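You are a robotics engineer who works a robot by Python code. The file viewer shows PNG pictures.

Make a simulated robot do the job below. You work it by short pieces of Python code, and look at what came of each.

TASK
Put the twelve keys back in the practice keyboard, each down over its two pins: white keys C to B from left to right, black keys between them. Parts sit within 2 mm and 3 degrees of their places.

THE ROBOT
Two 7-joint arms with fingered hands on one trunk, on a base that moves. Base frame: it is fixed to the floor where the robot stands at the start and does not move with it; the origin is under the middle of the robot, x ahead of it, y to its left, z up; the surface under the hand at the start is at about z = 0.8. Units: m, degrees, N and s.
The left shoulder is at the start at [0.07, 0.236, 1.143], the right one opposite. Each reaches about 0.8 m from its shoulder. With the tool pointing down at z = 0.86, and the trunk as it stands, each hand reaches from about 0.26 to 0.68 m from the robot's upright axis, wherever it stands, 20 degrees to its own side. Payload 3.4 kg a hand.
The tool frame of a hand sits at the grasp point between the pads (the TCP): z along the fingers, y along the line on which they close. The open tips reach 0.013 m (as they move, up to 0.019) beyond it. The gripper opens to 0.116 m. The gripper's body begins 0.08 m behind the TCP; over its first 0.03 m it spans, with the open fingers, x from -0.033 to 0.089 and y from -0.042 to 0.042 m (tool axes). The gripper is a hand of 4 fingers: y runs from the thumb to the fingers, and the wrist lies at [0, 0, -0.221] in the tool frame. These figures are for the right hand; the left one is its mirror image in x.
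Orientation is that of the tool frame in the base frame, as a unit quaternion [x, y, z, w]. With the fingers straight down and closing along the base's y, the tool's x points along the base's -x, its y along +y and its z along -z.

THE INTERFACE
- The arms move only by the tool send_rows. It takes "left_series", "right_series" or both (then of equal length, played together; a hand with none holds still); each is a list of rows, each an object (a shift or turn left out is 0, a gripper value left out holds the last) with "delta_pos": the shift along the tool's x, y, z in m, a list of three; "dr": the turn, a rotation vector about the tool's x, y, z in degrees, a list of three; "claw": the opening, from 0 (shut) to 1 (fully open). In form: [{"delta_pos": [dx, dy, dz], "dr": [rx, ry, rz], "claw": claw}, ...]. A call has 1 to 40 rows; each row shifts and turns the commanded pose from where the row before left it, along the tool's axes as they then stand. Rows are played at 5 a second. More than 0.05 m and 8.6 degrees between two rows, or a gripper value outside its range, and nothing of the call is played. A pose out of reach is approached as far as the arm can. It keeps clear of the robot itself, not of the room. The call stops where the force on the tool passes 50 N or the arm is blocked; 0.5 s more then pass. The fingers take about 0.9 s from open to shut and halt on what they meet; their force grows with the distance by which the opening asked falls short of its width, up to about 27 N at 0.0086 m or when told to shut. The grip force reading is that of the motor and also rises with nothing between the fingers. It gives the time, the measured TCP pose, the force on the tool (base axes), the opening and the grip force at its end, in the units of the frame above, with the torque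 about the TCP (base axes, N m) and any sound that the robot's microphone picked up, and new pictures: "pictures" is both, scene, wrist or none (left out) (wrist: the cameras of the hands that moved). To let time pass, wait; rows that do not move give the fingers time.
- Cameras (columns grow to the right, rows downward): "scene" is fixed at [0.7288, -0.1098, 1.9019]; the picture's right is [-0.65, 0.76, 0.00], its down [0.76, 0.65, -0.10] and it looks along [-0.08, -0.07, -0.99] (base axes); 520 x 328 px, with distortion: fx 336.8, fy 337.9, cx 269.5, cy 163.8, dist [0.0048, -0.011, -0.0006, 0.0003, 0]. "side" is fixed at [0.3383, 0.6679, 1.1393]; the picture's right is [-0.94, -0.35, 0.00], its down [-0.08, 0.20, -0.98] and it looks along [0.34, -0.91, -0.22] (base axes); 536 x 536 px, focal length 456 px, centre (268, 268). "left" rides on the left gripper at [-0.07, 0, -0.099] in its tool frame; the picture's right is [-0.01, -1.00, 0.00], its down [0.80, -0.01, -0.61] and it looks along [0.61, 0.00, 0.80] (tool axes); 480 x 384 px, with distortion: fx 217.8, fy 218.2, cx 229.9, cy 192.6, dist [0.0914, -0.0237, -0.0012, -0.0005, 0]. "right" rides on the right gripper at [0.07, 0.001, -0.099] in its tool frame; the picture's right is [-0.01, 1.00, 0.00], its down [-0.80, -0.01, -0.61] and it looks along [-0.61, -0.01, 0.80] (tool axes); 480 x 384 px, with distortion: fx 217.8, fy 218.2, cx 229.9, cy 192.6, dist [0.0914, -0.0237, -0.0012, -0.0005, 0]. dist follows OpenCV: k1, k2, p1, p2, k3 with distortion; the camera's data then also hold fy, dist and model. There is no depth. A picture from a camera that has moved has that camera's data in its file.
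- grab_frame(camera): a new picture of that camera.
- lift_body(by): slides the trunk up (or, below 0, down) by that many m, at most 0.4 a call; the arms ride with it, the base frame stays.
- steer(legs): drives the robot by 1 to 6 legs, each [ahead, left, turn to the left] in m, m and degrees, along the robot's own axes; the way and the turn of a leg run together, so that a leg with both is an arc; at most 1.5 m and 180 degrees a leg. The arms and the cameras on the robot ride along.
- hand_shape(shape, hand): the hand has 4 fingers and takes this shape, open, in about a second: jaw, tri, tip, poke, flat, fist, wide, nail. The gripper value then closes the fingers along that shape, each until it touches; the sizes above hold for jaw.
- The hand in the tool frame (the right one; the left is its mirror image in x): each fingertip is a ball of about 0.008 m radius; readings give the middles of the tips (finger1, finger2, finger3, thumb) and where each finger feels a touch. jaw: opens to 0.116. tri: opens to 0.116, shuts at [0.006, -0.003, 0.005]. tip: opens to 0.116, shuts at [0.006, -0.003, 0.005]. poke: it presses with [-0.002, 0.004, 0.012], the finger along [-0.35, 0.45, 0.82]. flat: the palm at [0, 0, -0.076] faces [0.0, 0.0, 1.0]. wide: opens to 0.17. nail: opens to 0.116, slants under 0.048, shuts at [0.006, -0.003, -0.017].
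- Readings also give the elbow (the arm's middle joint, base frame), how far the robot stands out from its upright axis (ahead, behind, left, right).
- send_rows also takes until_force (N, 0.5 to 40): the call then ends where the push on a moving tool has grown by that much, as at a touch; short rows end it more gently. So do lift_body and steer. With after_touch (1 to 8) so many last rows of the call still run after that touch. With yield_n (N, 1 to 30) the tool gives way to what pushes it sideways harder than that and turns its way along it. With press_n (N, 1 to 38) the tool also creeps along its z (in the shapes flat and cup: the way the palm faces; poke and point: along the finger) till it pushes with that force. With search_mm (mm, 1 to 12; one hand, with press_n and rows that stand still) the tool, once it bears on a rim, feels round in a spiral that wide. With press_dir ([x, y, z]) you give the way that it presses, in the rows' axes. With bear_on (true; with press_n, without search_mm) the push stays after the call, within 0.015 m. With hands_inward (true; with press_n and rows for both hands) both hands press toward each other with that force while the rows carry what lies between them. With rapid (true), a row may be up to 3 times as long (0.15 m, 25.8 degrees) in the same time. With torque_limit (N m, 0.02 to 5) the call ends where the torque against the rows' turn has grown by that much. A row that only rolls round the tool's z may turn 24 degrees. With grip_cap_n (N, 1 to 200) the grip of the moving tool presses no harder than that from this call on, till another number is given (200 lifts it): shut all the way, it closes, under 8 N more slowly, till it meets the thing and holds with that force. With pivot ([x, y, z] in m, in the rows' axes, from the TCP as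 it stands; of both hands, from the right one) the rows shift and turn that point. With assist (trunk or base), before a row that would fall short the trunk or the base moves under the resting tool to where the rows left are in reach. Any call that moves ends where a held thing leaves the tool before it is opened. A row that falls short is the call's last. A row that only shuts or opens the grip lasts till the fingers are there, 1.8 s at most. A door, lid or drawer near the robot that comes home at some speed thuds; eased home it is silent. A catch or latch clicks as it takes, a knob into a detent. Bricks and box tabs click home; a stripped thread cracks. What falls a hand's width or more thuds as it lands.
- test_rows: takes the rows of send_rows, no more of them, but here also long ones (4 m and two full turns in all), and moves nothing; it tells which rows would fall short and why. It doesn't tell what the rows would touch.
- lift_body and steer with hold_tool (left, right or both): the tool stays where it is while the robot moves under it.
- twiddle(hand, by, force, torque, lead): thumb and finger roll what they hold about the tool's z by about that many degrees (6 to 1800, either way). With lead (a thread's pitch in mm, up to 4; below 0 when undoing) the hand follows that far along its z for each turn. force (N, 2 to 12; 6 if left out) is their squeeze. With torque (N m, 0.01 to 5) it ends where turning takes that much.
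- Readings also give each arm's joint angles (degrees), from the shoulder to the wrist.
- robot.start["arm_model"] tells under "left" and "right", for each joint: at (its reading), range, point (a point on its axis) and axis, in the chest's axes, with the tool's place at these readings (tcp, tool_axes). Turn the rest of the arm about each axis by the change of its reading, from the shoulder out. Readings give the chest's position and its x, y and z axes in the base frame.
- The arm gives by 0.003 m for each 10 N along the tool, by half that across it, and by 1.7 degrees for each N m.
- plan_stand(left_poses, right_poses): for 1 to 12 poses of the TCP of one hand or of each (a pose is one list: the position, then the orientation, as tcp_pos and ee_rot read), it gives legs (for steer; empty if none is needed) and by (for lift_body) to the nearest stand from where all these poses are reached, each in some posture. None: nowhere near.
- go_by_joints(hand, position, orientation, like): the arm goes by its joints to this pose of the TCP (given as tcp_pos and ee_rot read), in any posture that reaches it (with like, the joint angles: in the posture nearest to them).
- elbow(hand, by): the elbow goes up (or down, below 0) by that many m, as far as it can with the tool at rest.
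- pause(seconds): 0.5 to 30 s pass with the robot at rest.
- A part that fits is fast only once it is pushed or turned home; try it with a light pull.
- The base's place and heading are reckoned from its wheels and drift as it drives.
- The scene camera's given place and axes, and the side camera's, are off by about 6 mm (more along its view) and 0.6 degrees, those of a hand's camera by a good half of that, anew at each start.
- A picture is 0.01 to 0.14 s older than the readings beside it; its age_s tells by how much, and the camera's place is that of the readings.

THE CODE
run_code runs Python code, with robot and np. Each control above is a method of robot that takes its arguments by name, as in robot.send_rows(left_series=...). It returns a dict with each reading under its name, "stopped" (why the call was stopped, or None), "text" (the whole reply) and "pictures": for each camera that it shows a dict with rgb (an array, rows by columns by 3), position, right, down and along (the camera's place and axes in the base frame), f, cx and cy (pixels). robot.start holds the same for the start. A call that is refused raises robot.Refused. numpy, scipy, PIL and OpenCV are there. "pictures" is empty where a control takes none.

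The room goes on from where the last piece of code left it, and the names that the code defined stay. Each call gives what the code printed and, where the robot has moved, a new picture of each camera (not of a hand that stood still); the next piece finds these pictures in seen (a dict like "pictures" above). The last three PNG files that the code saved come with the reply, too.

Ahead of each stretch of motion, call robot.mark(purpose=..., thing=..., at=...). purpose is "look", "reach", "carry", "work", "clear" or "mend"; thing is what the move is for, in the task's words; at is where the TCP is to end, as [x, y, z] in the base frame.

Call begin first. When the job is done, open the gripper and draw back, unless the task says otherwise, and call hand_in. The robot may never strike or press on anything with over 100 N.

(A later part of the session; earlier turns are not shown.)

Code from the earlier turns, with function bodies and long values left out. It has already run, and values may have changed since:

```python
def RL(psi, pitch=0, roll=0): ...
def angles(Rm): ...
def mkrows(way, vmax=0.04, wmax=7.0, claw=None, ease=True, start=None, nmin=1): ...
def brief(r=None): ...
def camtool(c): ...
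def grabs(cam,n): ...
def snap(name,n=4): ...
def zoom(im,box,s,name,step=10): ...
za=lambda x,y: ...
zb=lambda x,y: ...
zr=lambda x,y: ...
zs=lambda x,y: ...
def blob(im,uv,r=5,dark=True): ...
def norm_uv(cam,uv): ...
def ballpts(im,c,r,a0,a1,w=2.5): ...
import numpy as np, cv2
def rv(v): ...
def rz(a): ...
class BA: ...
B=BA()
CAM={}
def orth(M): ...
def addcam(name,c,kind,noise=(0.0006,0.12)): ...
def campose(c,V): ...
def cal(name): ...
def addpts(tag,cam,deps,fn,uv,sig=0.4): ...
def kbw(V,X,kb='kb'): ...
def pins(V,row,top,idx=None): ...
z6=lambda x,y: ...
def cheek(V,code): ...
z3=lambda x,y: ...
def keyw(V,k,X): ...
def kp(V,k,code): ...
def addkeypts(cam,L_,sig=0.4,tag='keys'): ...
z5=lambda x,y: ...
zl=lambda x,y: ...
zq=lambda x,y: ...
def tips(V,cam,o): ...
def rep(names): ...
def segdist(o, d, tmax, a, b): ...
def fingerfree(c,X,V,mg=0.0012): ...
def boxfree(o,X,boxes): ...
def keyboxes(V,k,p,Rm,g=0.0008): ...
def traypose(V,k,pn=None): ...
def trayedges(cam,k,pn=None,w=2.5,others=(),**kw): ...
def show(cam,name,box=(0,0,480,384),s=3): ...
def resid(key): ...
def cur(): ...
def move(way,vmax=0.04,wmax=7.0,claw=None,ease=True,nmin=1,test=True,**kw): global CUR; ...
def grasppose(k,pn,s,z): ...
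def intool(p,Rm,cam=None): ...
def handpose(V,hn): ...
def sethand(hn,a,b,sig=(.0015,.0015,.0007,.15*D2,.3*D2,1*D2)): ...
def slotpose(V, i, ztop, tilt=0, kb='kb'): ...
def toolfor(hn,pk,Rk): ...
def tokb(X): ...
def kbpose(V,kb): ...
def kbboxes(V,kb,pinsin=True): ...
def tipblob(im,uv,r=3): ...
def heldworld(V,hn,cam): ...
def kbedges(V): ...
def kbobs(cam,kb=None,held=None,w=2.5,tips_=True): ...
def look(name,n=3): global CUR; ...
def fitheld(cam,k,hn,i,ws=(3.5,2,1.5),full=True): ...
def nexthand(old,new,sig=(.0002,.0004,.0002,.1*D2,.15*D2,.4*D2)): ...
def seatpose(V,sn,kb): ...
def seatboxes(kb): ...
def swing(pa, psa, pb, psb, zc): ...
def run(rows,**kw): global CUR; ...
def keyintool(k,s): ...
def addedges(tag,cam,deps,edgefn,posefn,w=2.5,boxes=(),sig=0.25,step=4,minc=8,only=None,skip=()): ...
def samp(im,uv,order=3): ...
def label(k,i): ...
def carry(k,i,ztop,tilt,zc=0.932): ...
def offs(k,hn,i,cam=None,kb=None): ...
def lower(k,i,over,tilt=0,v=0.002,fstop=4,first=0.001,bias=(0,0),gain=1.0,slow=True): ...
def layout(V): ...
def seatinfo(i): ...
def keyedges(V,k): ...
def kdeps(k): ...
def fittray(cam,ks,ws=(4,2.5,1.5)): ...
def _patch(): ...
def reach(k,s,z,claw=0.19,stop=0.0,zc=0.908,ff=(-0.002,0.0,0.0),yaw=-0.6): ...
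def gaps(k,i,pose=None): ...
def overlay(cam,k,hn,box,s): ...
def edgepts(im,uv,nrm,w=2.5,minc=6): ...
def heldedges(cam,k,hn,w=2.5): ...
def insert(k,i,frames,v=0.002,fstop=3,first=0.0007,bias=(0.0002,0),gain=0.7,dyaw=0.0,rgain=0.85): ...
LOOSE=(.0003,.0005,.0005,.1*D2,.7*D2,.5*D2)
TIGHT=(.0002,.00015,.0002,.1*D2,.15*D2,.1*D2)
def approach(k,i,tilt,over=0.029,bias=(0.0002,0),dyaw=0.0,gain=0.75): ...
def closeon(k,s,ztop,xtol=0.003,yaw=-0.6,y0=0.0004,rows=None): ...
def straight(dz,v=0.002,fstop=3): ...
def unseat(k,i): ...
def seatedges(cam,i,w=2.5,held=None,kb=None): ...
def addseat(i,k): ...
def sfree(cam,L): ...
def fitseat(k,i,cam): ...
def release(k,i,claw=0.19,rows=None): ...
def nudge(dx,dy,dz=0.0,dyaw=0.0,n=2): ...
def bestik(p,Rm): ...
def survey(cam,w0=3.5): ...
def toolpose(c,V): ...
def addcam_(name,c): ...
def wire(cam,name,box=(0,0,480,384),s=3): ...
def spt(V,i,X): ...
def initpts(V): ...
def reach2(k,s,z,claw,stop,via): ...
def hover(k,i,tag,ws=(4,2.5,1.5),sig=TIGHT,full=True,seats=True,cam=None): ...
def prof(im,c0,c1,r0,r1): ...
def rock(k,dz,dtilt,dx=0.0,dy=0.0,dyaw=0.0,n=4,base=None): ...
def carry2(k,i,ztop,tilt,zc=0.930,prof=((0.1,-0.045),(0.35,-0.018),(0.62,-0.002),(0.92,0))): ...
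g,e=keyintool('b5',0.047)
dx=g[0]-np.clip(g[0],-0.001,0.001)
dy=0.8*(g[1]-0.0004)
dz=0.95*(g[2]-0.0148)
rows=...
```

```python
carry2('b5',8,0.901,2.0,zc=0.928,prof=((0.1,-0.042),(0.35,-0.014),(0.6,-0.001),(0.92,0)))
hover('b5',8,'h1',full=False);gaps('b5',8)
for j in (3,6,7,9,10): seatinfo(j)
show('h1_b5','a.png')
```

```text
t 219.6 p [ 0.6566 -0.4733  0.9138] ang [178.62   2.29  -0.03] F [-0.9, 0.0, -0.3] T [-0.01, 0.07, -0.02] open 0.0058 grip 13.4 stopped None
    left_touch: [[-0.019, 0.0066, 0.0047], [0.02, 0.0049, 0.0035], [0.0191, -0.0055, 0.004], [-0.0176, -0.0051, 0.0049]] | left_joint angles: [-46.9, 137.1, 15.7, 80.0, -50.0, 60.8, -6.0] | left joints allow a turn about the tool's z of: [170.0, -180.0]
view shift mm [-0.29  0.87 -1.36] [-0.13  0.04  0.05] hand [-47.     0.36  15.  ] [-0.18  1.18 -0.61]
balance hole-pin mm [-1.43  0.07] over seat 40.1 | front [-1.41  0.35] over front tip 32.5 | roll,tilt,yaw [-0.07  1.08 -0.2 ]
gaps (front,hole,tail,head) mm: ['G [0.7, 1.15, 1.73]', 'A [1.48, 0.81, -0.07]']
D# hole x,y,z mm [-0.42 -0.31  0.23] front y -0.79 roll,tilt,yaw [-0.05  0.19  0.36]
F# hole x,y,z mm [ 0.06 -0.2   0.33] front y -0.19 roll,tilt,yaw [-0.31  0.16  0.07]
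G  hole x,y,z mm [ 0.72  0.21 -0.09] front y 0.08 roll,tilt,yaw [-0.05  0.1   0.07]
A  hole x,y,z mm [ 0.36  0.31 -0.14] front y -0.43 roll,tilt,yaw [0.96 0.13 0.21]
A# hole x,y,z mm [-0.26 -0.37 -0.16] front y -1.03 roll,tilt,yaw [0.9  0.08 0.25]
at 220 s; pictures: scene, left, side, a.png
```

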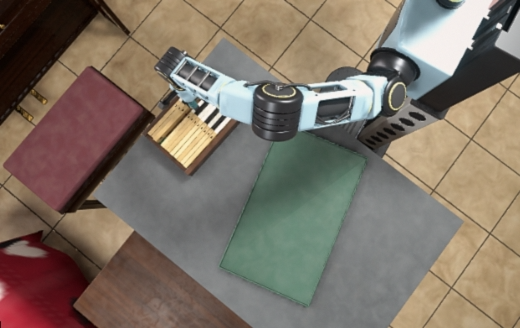

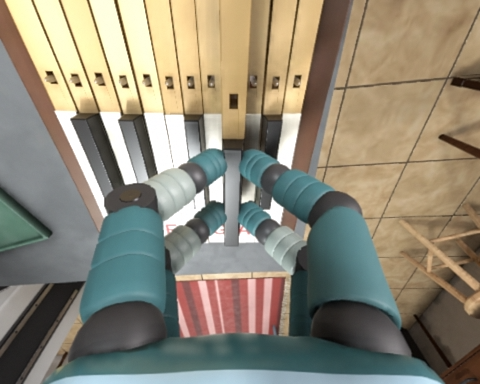

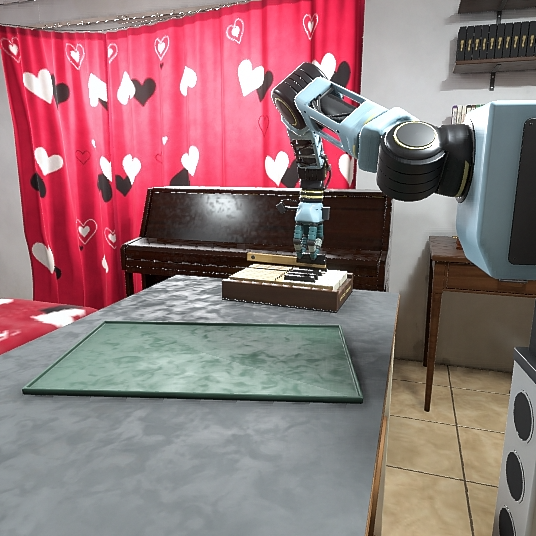

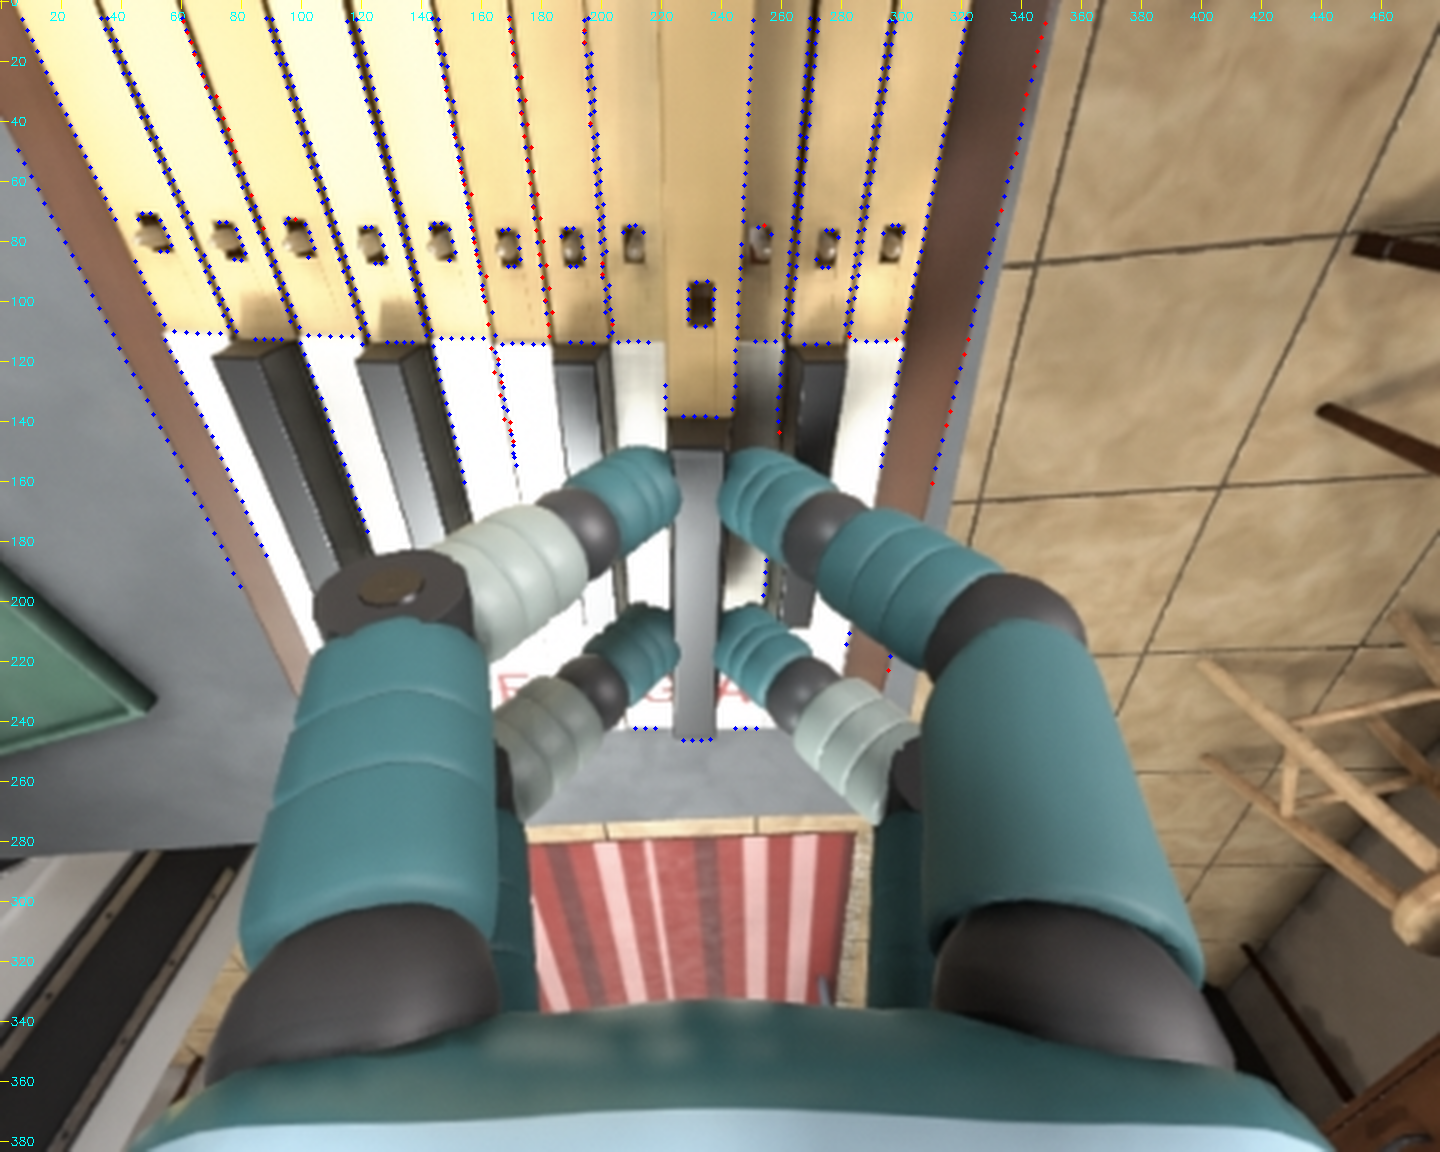

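```python
approach('b5',8,1.1,over=0.029,bias=(0.0002,-0.0003),dyaw=0.08,gain=0.9)
show('h2_b5','a.png',(140,40,340,270),5)
```

```text
t 220.6 p [ 0.6599 -0.4738  0.9024] ang [178.62   2.29  -0.14] F [-0.3, -0.9, -1.6] T [-0.02, 0.07, 0.02] open 0.0058 grip 14.0 stopped None
    left_touch: [[-0.0192, 0.0065, 0.0049], [0.0181, 0.0048, 0.0044], [0.0195, -0.0049, 0.0046], [-0.0175, -0.005, 0.0055]] | left_joint angles: [-48.8, 137.1, 15.9, 79.1, -50.0, 59.7, -6.4] | left joints allow a turn about the tool's z of: [170.0, -180.0]
view shift mm [0.45 0.04 1.37] [-0.1   0.04  0.15] hand [-46.93   0.32  15.22] [-0.18  0.95 -0.5 ]
balance hole-pin mm [ 0.99 -0.56] over seat 28.8 | front [ 1.01 -0.13] over front tip 20.8 | roll,tilt,yaw [-0.05  1.33 -0.31]
gaps (front,hole,tail,head) mm: ['G [1.16, 1.78, 2.59]', 'A [1.03, 0.18, -0.94]']
at 221 s; pictures: scene, left, side, a.png
```

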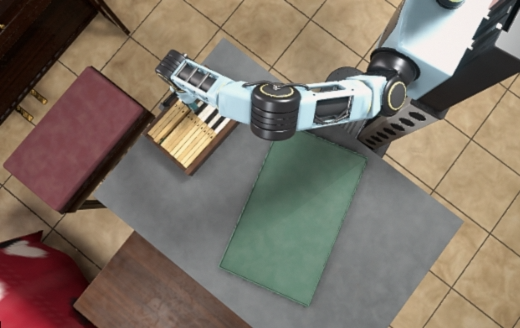

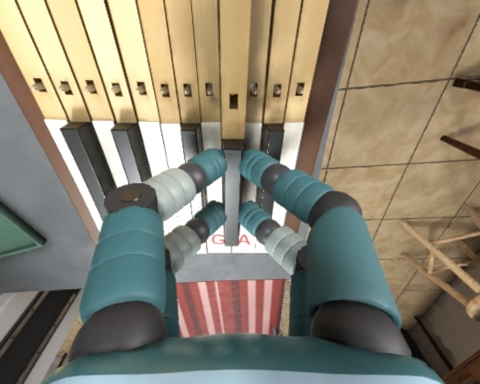

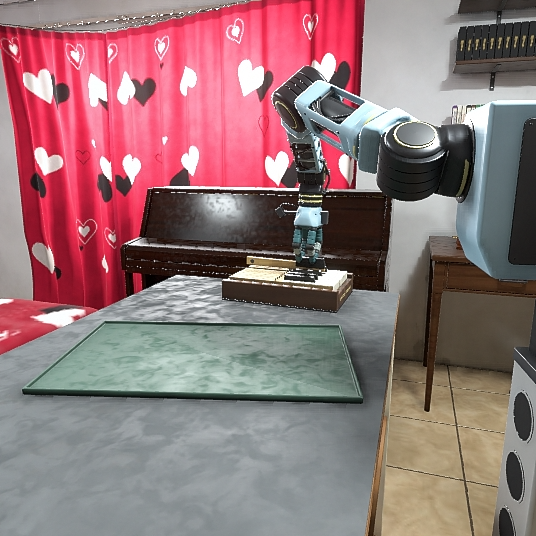

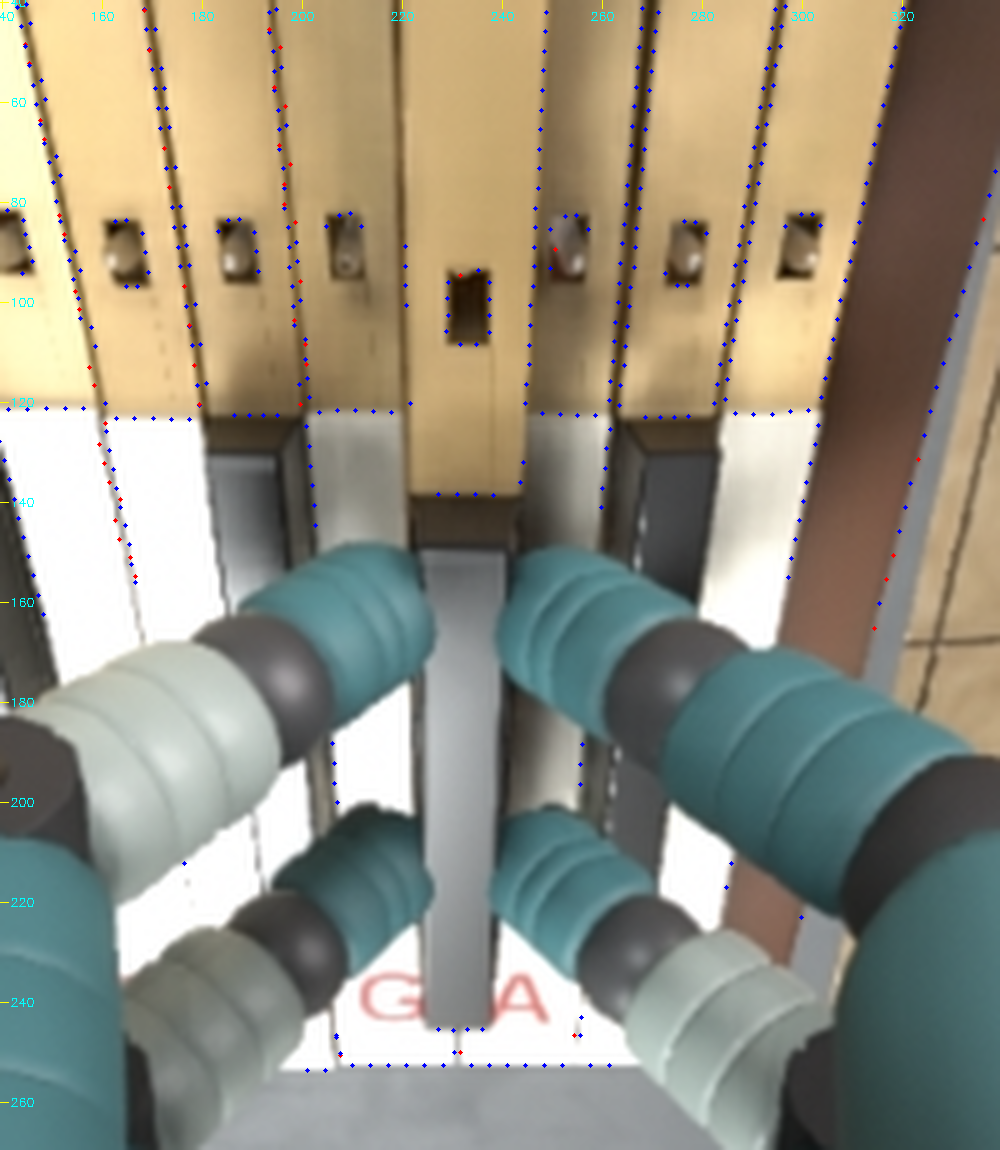

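```python
rows,pn=rock('b5',-0.001,0.0,dx=-0.0004,dy=0.00055,dyaw=0.42,n=2)
run(rows,until_force=3)
hover('b5',8,'h3',sig=TIGHT,full=False);gaps('b5',8)
show('h3_b5','a.png',(170,0,300,270),4)
```

```text
t 221.3 p [ 0.6587 -0.4728  0.9013] ang [178.96   2.29  -0.25] F [-0.1, 0.2, -0.8] T [0.0, 0.07, 0.01] open 0.0058 grip 14.4 stopped None
    left_touch: [[-0.0187, 0.0054, 0.0049], [0.0191, 0.0045, 0.0046], [0.0189, -0.0056, 0.004], [-0.0178, -0.0057, 0.0044]] | left_joint angles: [-48.9, 137.1, 15.9, 79.2, -49.9, 59.6, -5.9] | left joints allow a turn about the tool's z of: [170.0, -180.0]
view shift mm [-1.35  0.45  0.15] [-0.08  0.03  0.17] hand [-46.89   0.33  15.24] [-0.18  0.92 -0.48]
balance hole-pin mm [0.4  0.13] over seat 27.6 | front [ 0.42 -0.05] over front tip 19.7 | roll,tilt,yaw [-0.15  1.27  0.13]
gaps (front,hole,tail,head) mm: ['G [1.2, 1.09, 0.96]', 'A [1.0, 0.86, 0.69]']
at 221 s; pictures: scene, side, a.png
```

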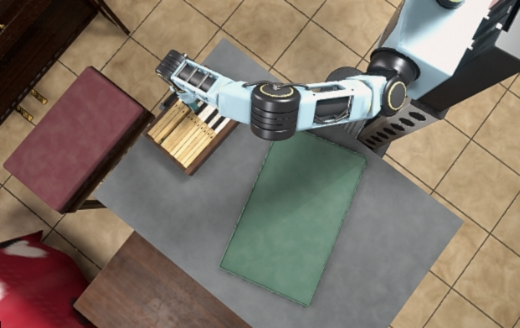

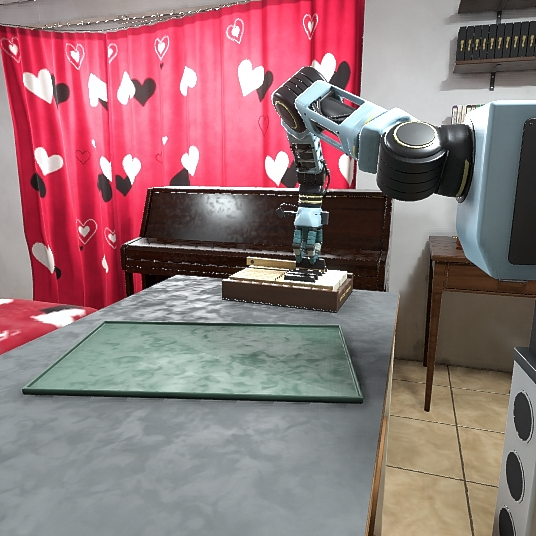

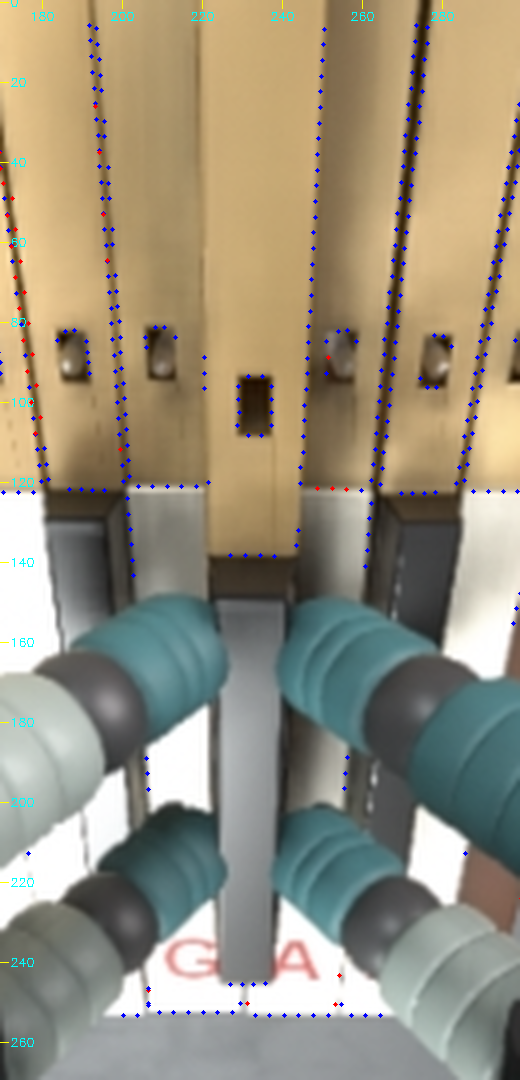

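```python
rows,pn=rock('b5',-0.0125,0.0,dx=0.0001,dy=0.00015,n=6)
run(rows,until_force=3)
hover('b5',8,'h4',sig=LOOSE,full=False);gaps('b5',8)
for j in (7,9): seatinfo(j)
wire('h4_b5','a.png',(140,60,340,290),5)
```

```text
t 222.9 p [ 0.657  -0.4747  0.8879] ang [179.08   2.29  -0.25] F [0.5, 0.7, 0.1] T [-0.03, 0.04, 0.01] open 0.0061 grip 13.8 stopped None
    left_touch: [[-0.019, 0.0051, 0.0051], [0.0187, 0.005, 0.0035], [0.019, -0.0048, 0.0049], [-0.0183, -0.0046, 0.0052]] | left_joint angles: [-51.0, 137.4, 16.1, 78.8, -49.9, 58.0, -5.7] | left joints allow a turn about the tool's z of: [170.0, -180.0]
view shift mm [-1.4   1.26  0.12] [-0.1  -0.01  0.09] hand [-46.9    0.26  15.13] [-0.18  0.8  -0.44]
balance hole-pin mm [-0.34 -0.53] over seat 14.1 | front [-0.32 -0.75] over front tip 6.0 | roll,tilt,yaw [-0.15  1.4   0.16]
gaps (front,hole,tail,head) mm: ['G [1.9, 1.75, 1.56]', 'A [0.29, 0.2, 0.09]']
G  hole x,y,z mm [ 0.76  0.21 -0.11] front y 0.03 roll,tilt,yaw [0.1  0.09 0.07]
A  hole x,y,z mm [ 0.38  0.31 -0.13] front y -0.43 roll,tilt,yaw [0.95 0.13 0.21]
at 223 s; pictures: scene, left, side, a.png
```

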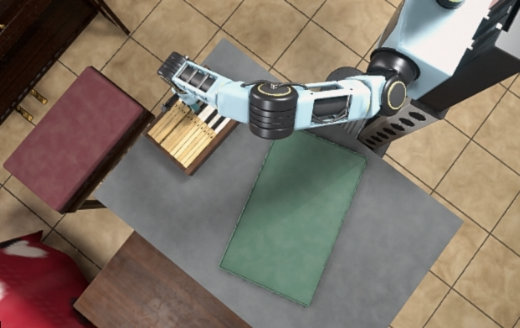

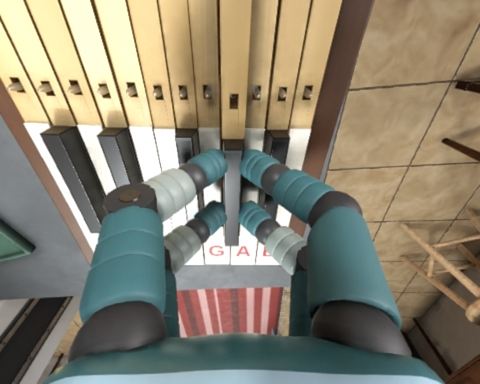

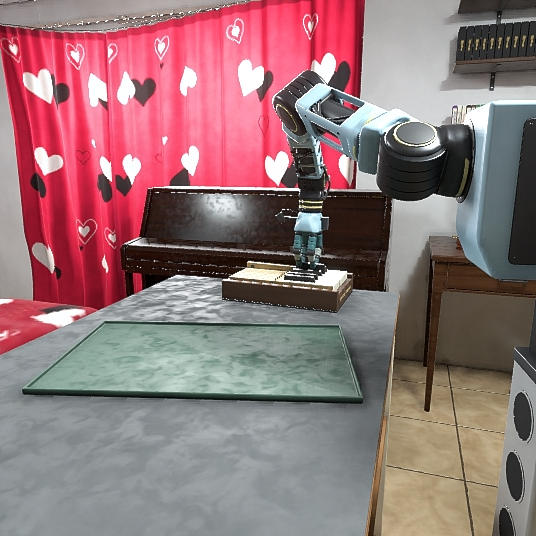

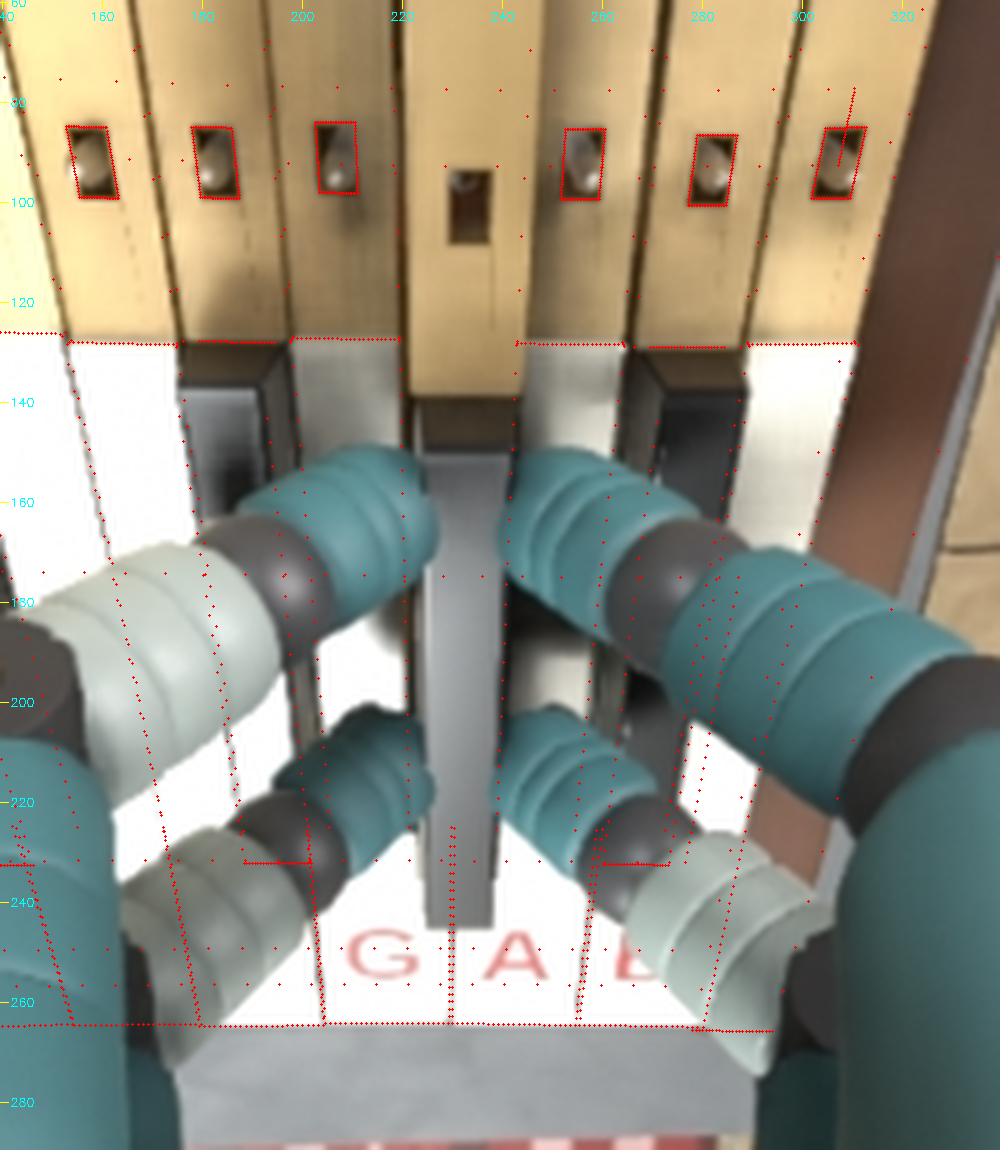

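```python
rows,pn=rock('b5',-0.0082,0.1,dx=0.0004,dy=0.0005,n=4)
run(rows,until_force=3)
hover('b5',8,'h5',sig=LOOSE,full=False);gaps('b5',8)
for j in (6,7,9,10): seatinfo(j)
wire('h5_b5','a.png',(140,60,340,290),5)
```

```text
t 224.2 p [ 0.6584 -0.4732  0.8787] ang [179.08   2.29  -0.25] F [-0.1, -0.3, -1.4] T [0.05, 0.03, -0.01] open 0.0061 grip 13.8 stopped None
    left_touch: [[-0.0192, 0.0051, 0.0049], [0.0195, 0.0052, 0.004], [0.0188, -0.0055, 0.0039], [-0.0183, -0.0048, 0.0053]] | left_joint angles: [-52.2, 137.4, 16.2, 78.6, -50.0, 57.0, -5.8] | left joints allow a turn about the tool's z of: [170.0, -180.0]
view shift mm [-0.71 -0.24  0.13] [-0.23  0.01  0.09] hand [-46.94   0.3   15.01] [-0.18  0.74 -0.5 ]
balance hole-pin mm [0.19 0.03] over seat 5.9 | front [ 0.21 -0.28] over front tip -2.1 | roll,tilt,yaw [-0.1   1.4   0.22]
gaps (front,hole,tail,head) mm: ['G [1.46, 1.2, 0.86]', 'A [0.75, 0.77, 0.78]']
F# hole x,y,z mm [ 0.09 -0.19  0.34] front y -0.16 roll,tilt,yaw [-0.35  0.15  0.07]
G  hole x,y,z mm [ 0.78  0.22 -0.09] front y 0.03 roll,tilt,yaw [0.2  0.08 0.06]
A  hole x,y,z mm [ 0.39  0.31 -0.13] front y -0.43 roll,tilt,yaw [0.94 0.12 0.21]
A# hole x,y,z mm [-0.25 -0.36 -0.15] front y -1.00 roll,tilt,yaw [0.89 0.08 0.24]
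at 224 s; pictures: scene, left, side, a.png
```

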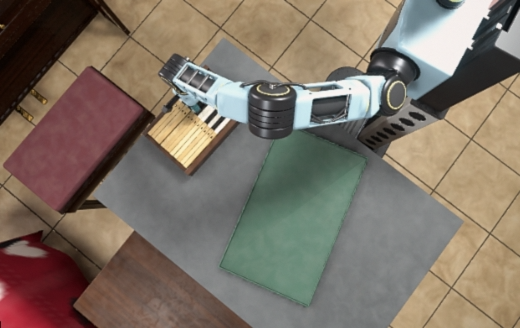

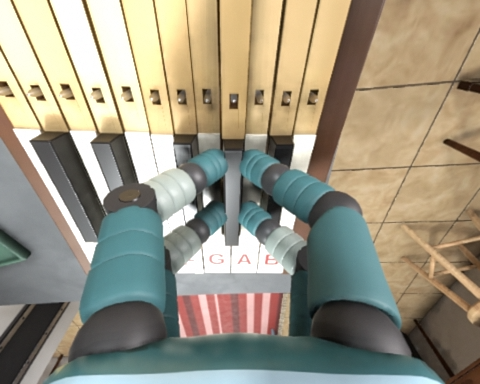

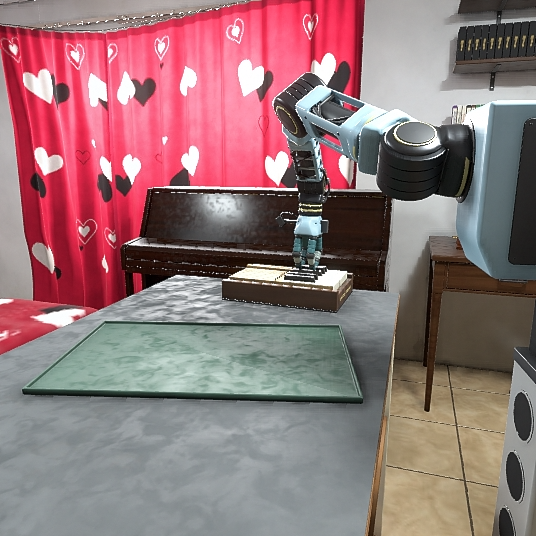

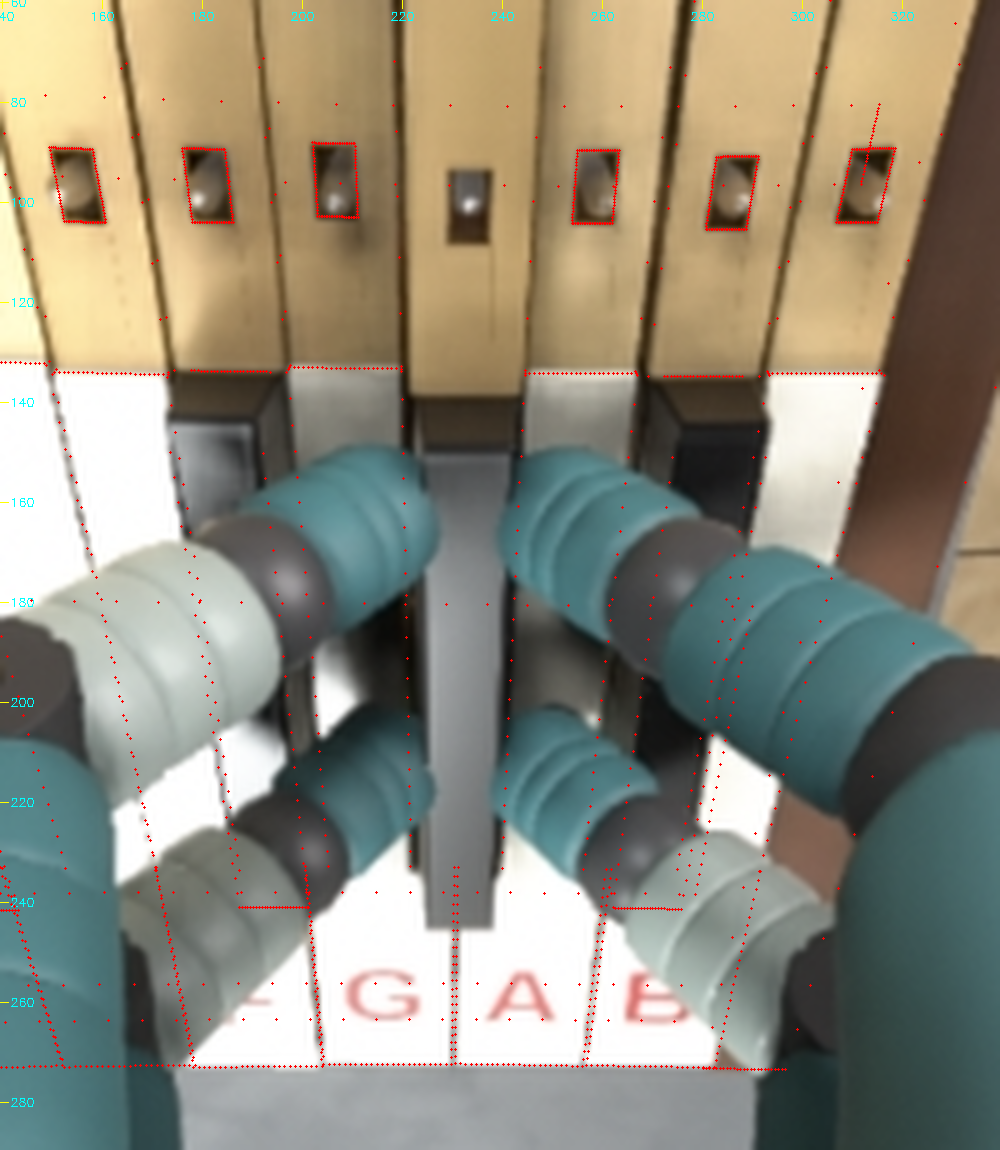

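```python
release('b5',8,claw=0.125)
for j in (6,7,9,10): seatinfo(j)
wire('r_b5','a.png',(140,60,340,290),5)
```

```text
t 225.1 p [ 0.6582 -0.4729  0.8789] ang [179.08   2.4   -0.25] F [-1.3, -0.2, -0.6] T [0.01, -0.01, 0.02] open 0.0119 grip 0.1 stopped None
    left_mean force: [0.36, 0.45, -0.16] | left_touch: [-, -, [0.019, -0.023, 0.004], -] | left_joint angles: [-52.1, 137.4, 16.1, 78.7, -50.0, 56.9, -5.7] | left joints allow a turn about the tool's z of: [170.0, -180.0]
r_b5/S8. sl:-0.03/0.15(32) sr:-0.12/0.09(33) o1:0.70/0.00(1) o2:0.57/0.07(4) o3:-0.07/0.21(2) o4:0.20/0.02(2) kb:-0.08/0.02(4) kf:-0.01/0.06(4)
G# hole x,y,z mm [-0.13 -0.31  0.97] front y -0.60 roll,tilt,yaw [0.01 0.35 0.2 ]
F# hole x,y,z mm [ 0.1  -0.17  0.37] front y -0.10 roll,tilt,yaw [-0.41  0.14  0.06]
G  hole x,y,z mm [ 0.79  0.22 -0.11] front y 0.00 roll,tilt,yaw [0.24 0.06 0.06]
A  hole x,y,z mm [ 0.39  0.31 -0.14] front y -0.43 roll,tilt,yaw [0.94 0.12 0.21]
A# hole x,y,z mm [-0.26 -0.37 -0.16] front y -1.03 roll,tilt,yaw [0.89 0.08 0.25]
at 225 s; pictures: scene, left, side, a.png
```

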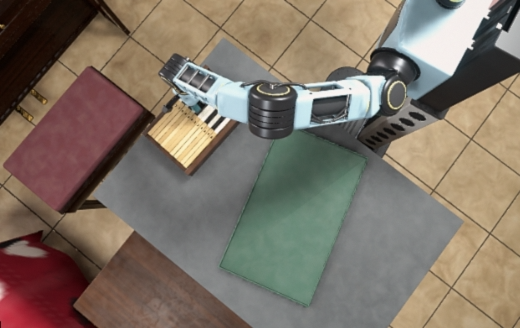

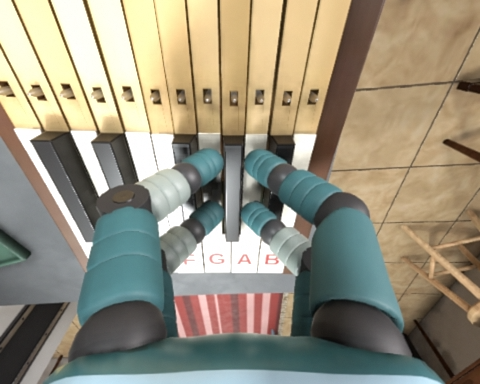

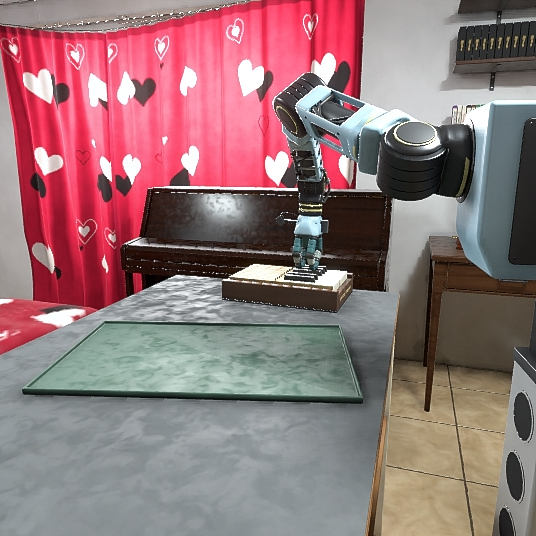

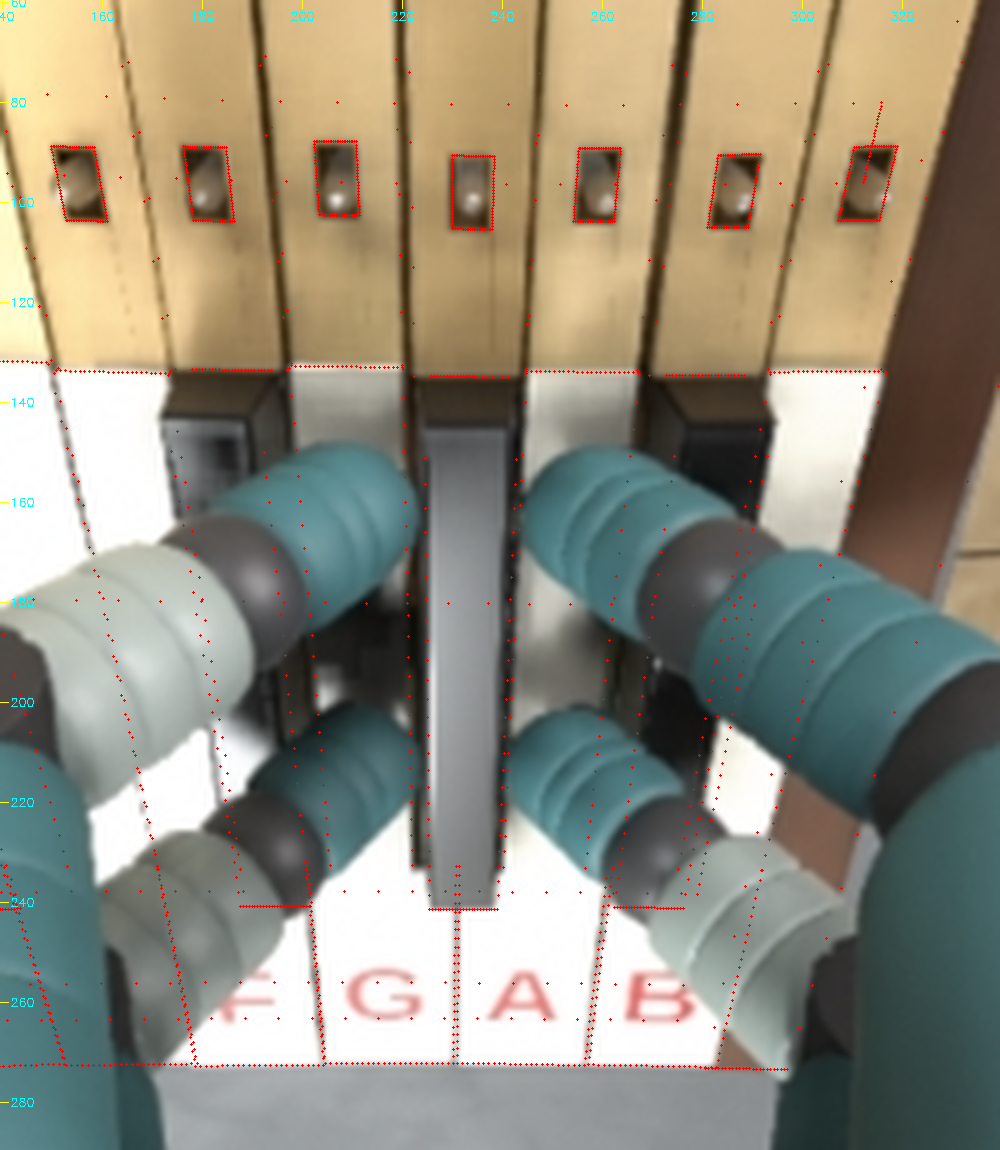

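```python
p0,R0_=cur();a0=angles(R0_)[0]
pt=np.array([0.735,-0.432,0.985])
way=[(p0+[0,0,0.035],R0_),(np.array([p0[0]+0.02,p0[1]+0.01,0.95]),RL(a0,1.5)),(pt,RL(a0,0))]
rows=mkrows(way,0.028,6,None,True,start=cur())
for j,r in enumerate(rows):
    if j>=2: r['claw']=min(1.0,0.125+0.3*(j-1))
print([np.round(np.array(r['delta_pos'])*1e3,1).tolist() for r in rows],[r.get('claw') for r in rows])
robot.mark(purpose='clear',thing='practice keyboard',at=[float(x) for x in pt])
run(rows)
look('fin',8);survey('fin')
show('fin','a.png',(100,0,380,280),5)
zoom(CAM['fin']['rgb'],(120,0,360,280),5,'b.png',20)
```

```text
[[-0.3, 0.0, -9.1], [-0.7, 0.0, -18.5], [-5.6, 2.4, -22.7], [-15.6, 7.8, -18.9], [-16.1, 8.7, -14.0], [-19.0, 10.9, -11.7], [-16.1, 9.6, -6.4], [-8.1, 4.8, -2.1]] [None, None, 0.425, 0.725, 1.0, 1.0, 1.0, 1.0]
t 227.2 p [ 0.7345 -0.4312  0.9847] ang [179.08   0.12   0.11] F [0.1, -0.6, -0.3] T [0.02, 0.02, 0.0] open 0.1158 grip 0.0 stopped None
    left_joint angles: [-36.8, 129.1, 11.9, 70.7, -49.5, 74.4, -19.7] | left joints allow a turn about the tool's z of: [160.0, -200.0]
C  hole x,y,z mm [ 0.51 -0.01 -0.06] front y 0.01 roll,tilt,yaw [ 0.45  0.07 -0.09]
C# hole x,y,z mm [-0.54 -0.02 -0.09] front y 0.32 roll,tilt,yaw [-0.72 -0.07 -0.06]
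D  hole x,y,z mm [ 0.62 -0.03  0.13] front y -0.40 roll,tilt,yaw [-1.07  0.2   0.33]
D# hole x,y,z mm [-0.44 -0.28  0.21] front y -0.64 roll,tilt,yaw [-0.03  0.15  0.27]
E  hole x,y,z mm [ 0.74 -0.67  0.28] front y -0.84 roll,tilt,yaw [-0.12  0.23  0.1 ]
F  hole x,y,z mm [-0.32 -0.31 -0.11] front y -0.03 roll,tilt,yaw [-0.07  0.19 -0.1 ]
F# hole x,y,z mm [ 0.1  -0.17  0.37] front y -0.10 roll,tilt,yaw [-0.42  0.14  0.05]
G  hole x,y,z mm [ 0.79  0.22 -0.11] front y 0.00 roll,tilt,yaw [0.23 0.06 0.06]
G# hole x,y,z mm [-0.19 -0.33  0.71] front y -0.75 roll,tilt,yaw [0.05 0.23 0.29]
A  hole x,y,z mm [ 0.39  0.31 -0.13] front y -0.43 roll,tilt,yaw [0.94 0.12 0.21]
A# hole x,y,z mm [-0.26 -0.37 -0.16] front y -1.03 roll,tilt,yaw [0.89 0.08 0.25]
B  hole x,y,z mm [ 0.3  -0.41 -0.27] front y -0.54 roll,tilt,yaw [ 0.3   0.07 -0.02]
at 227 s; pictures: scene, left, side, a.png, b.png
```

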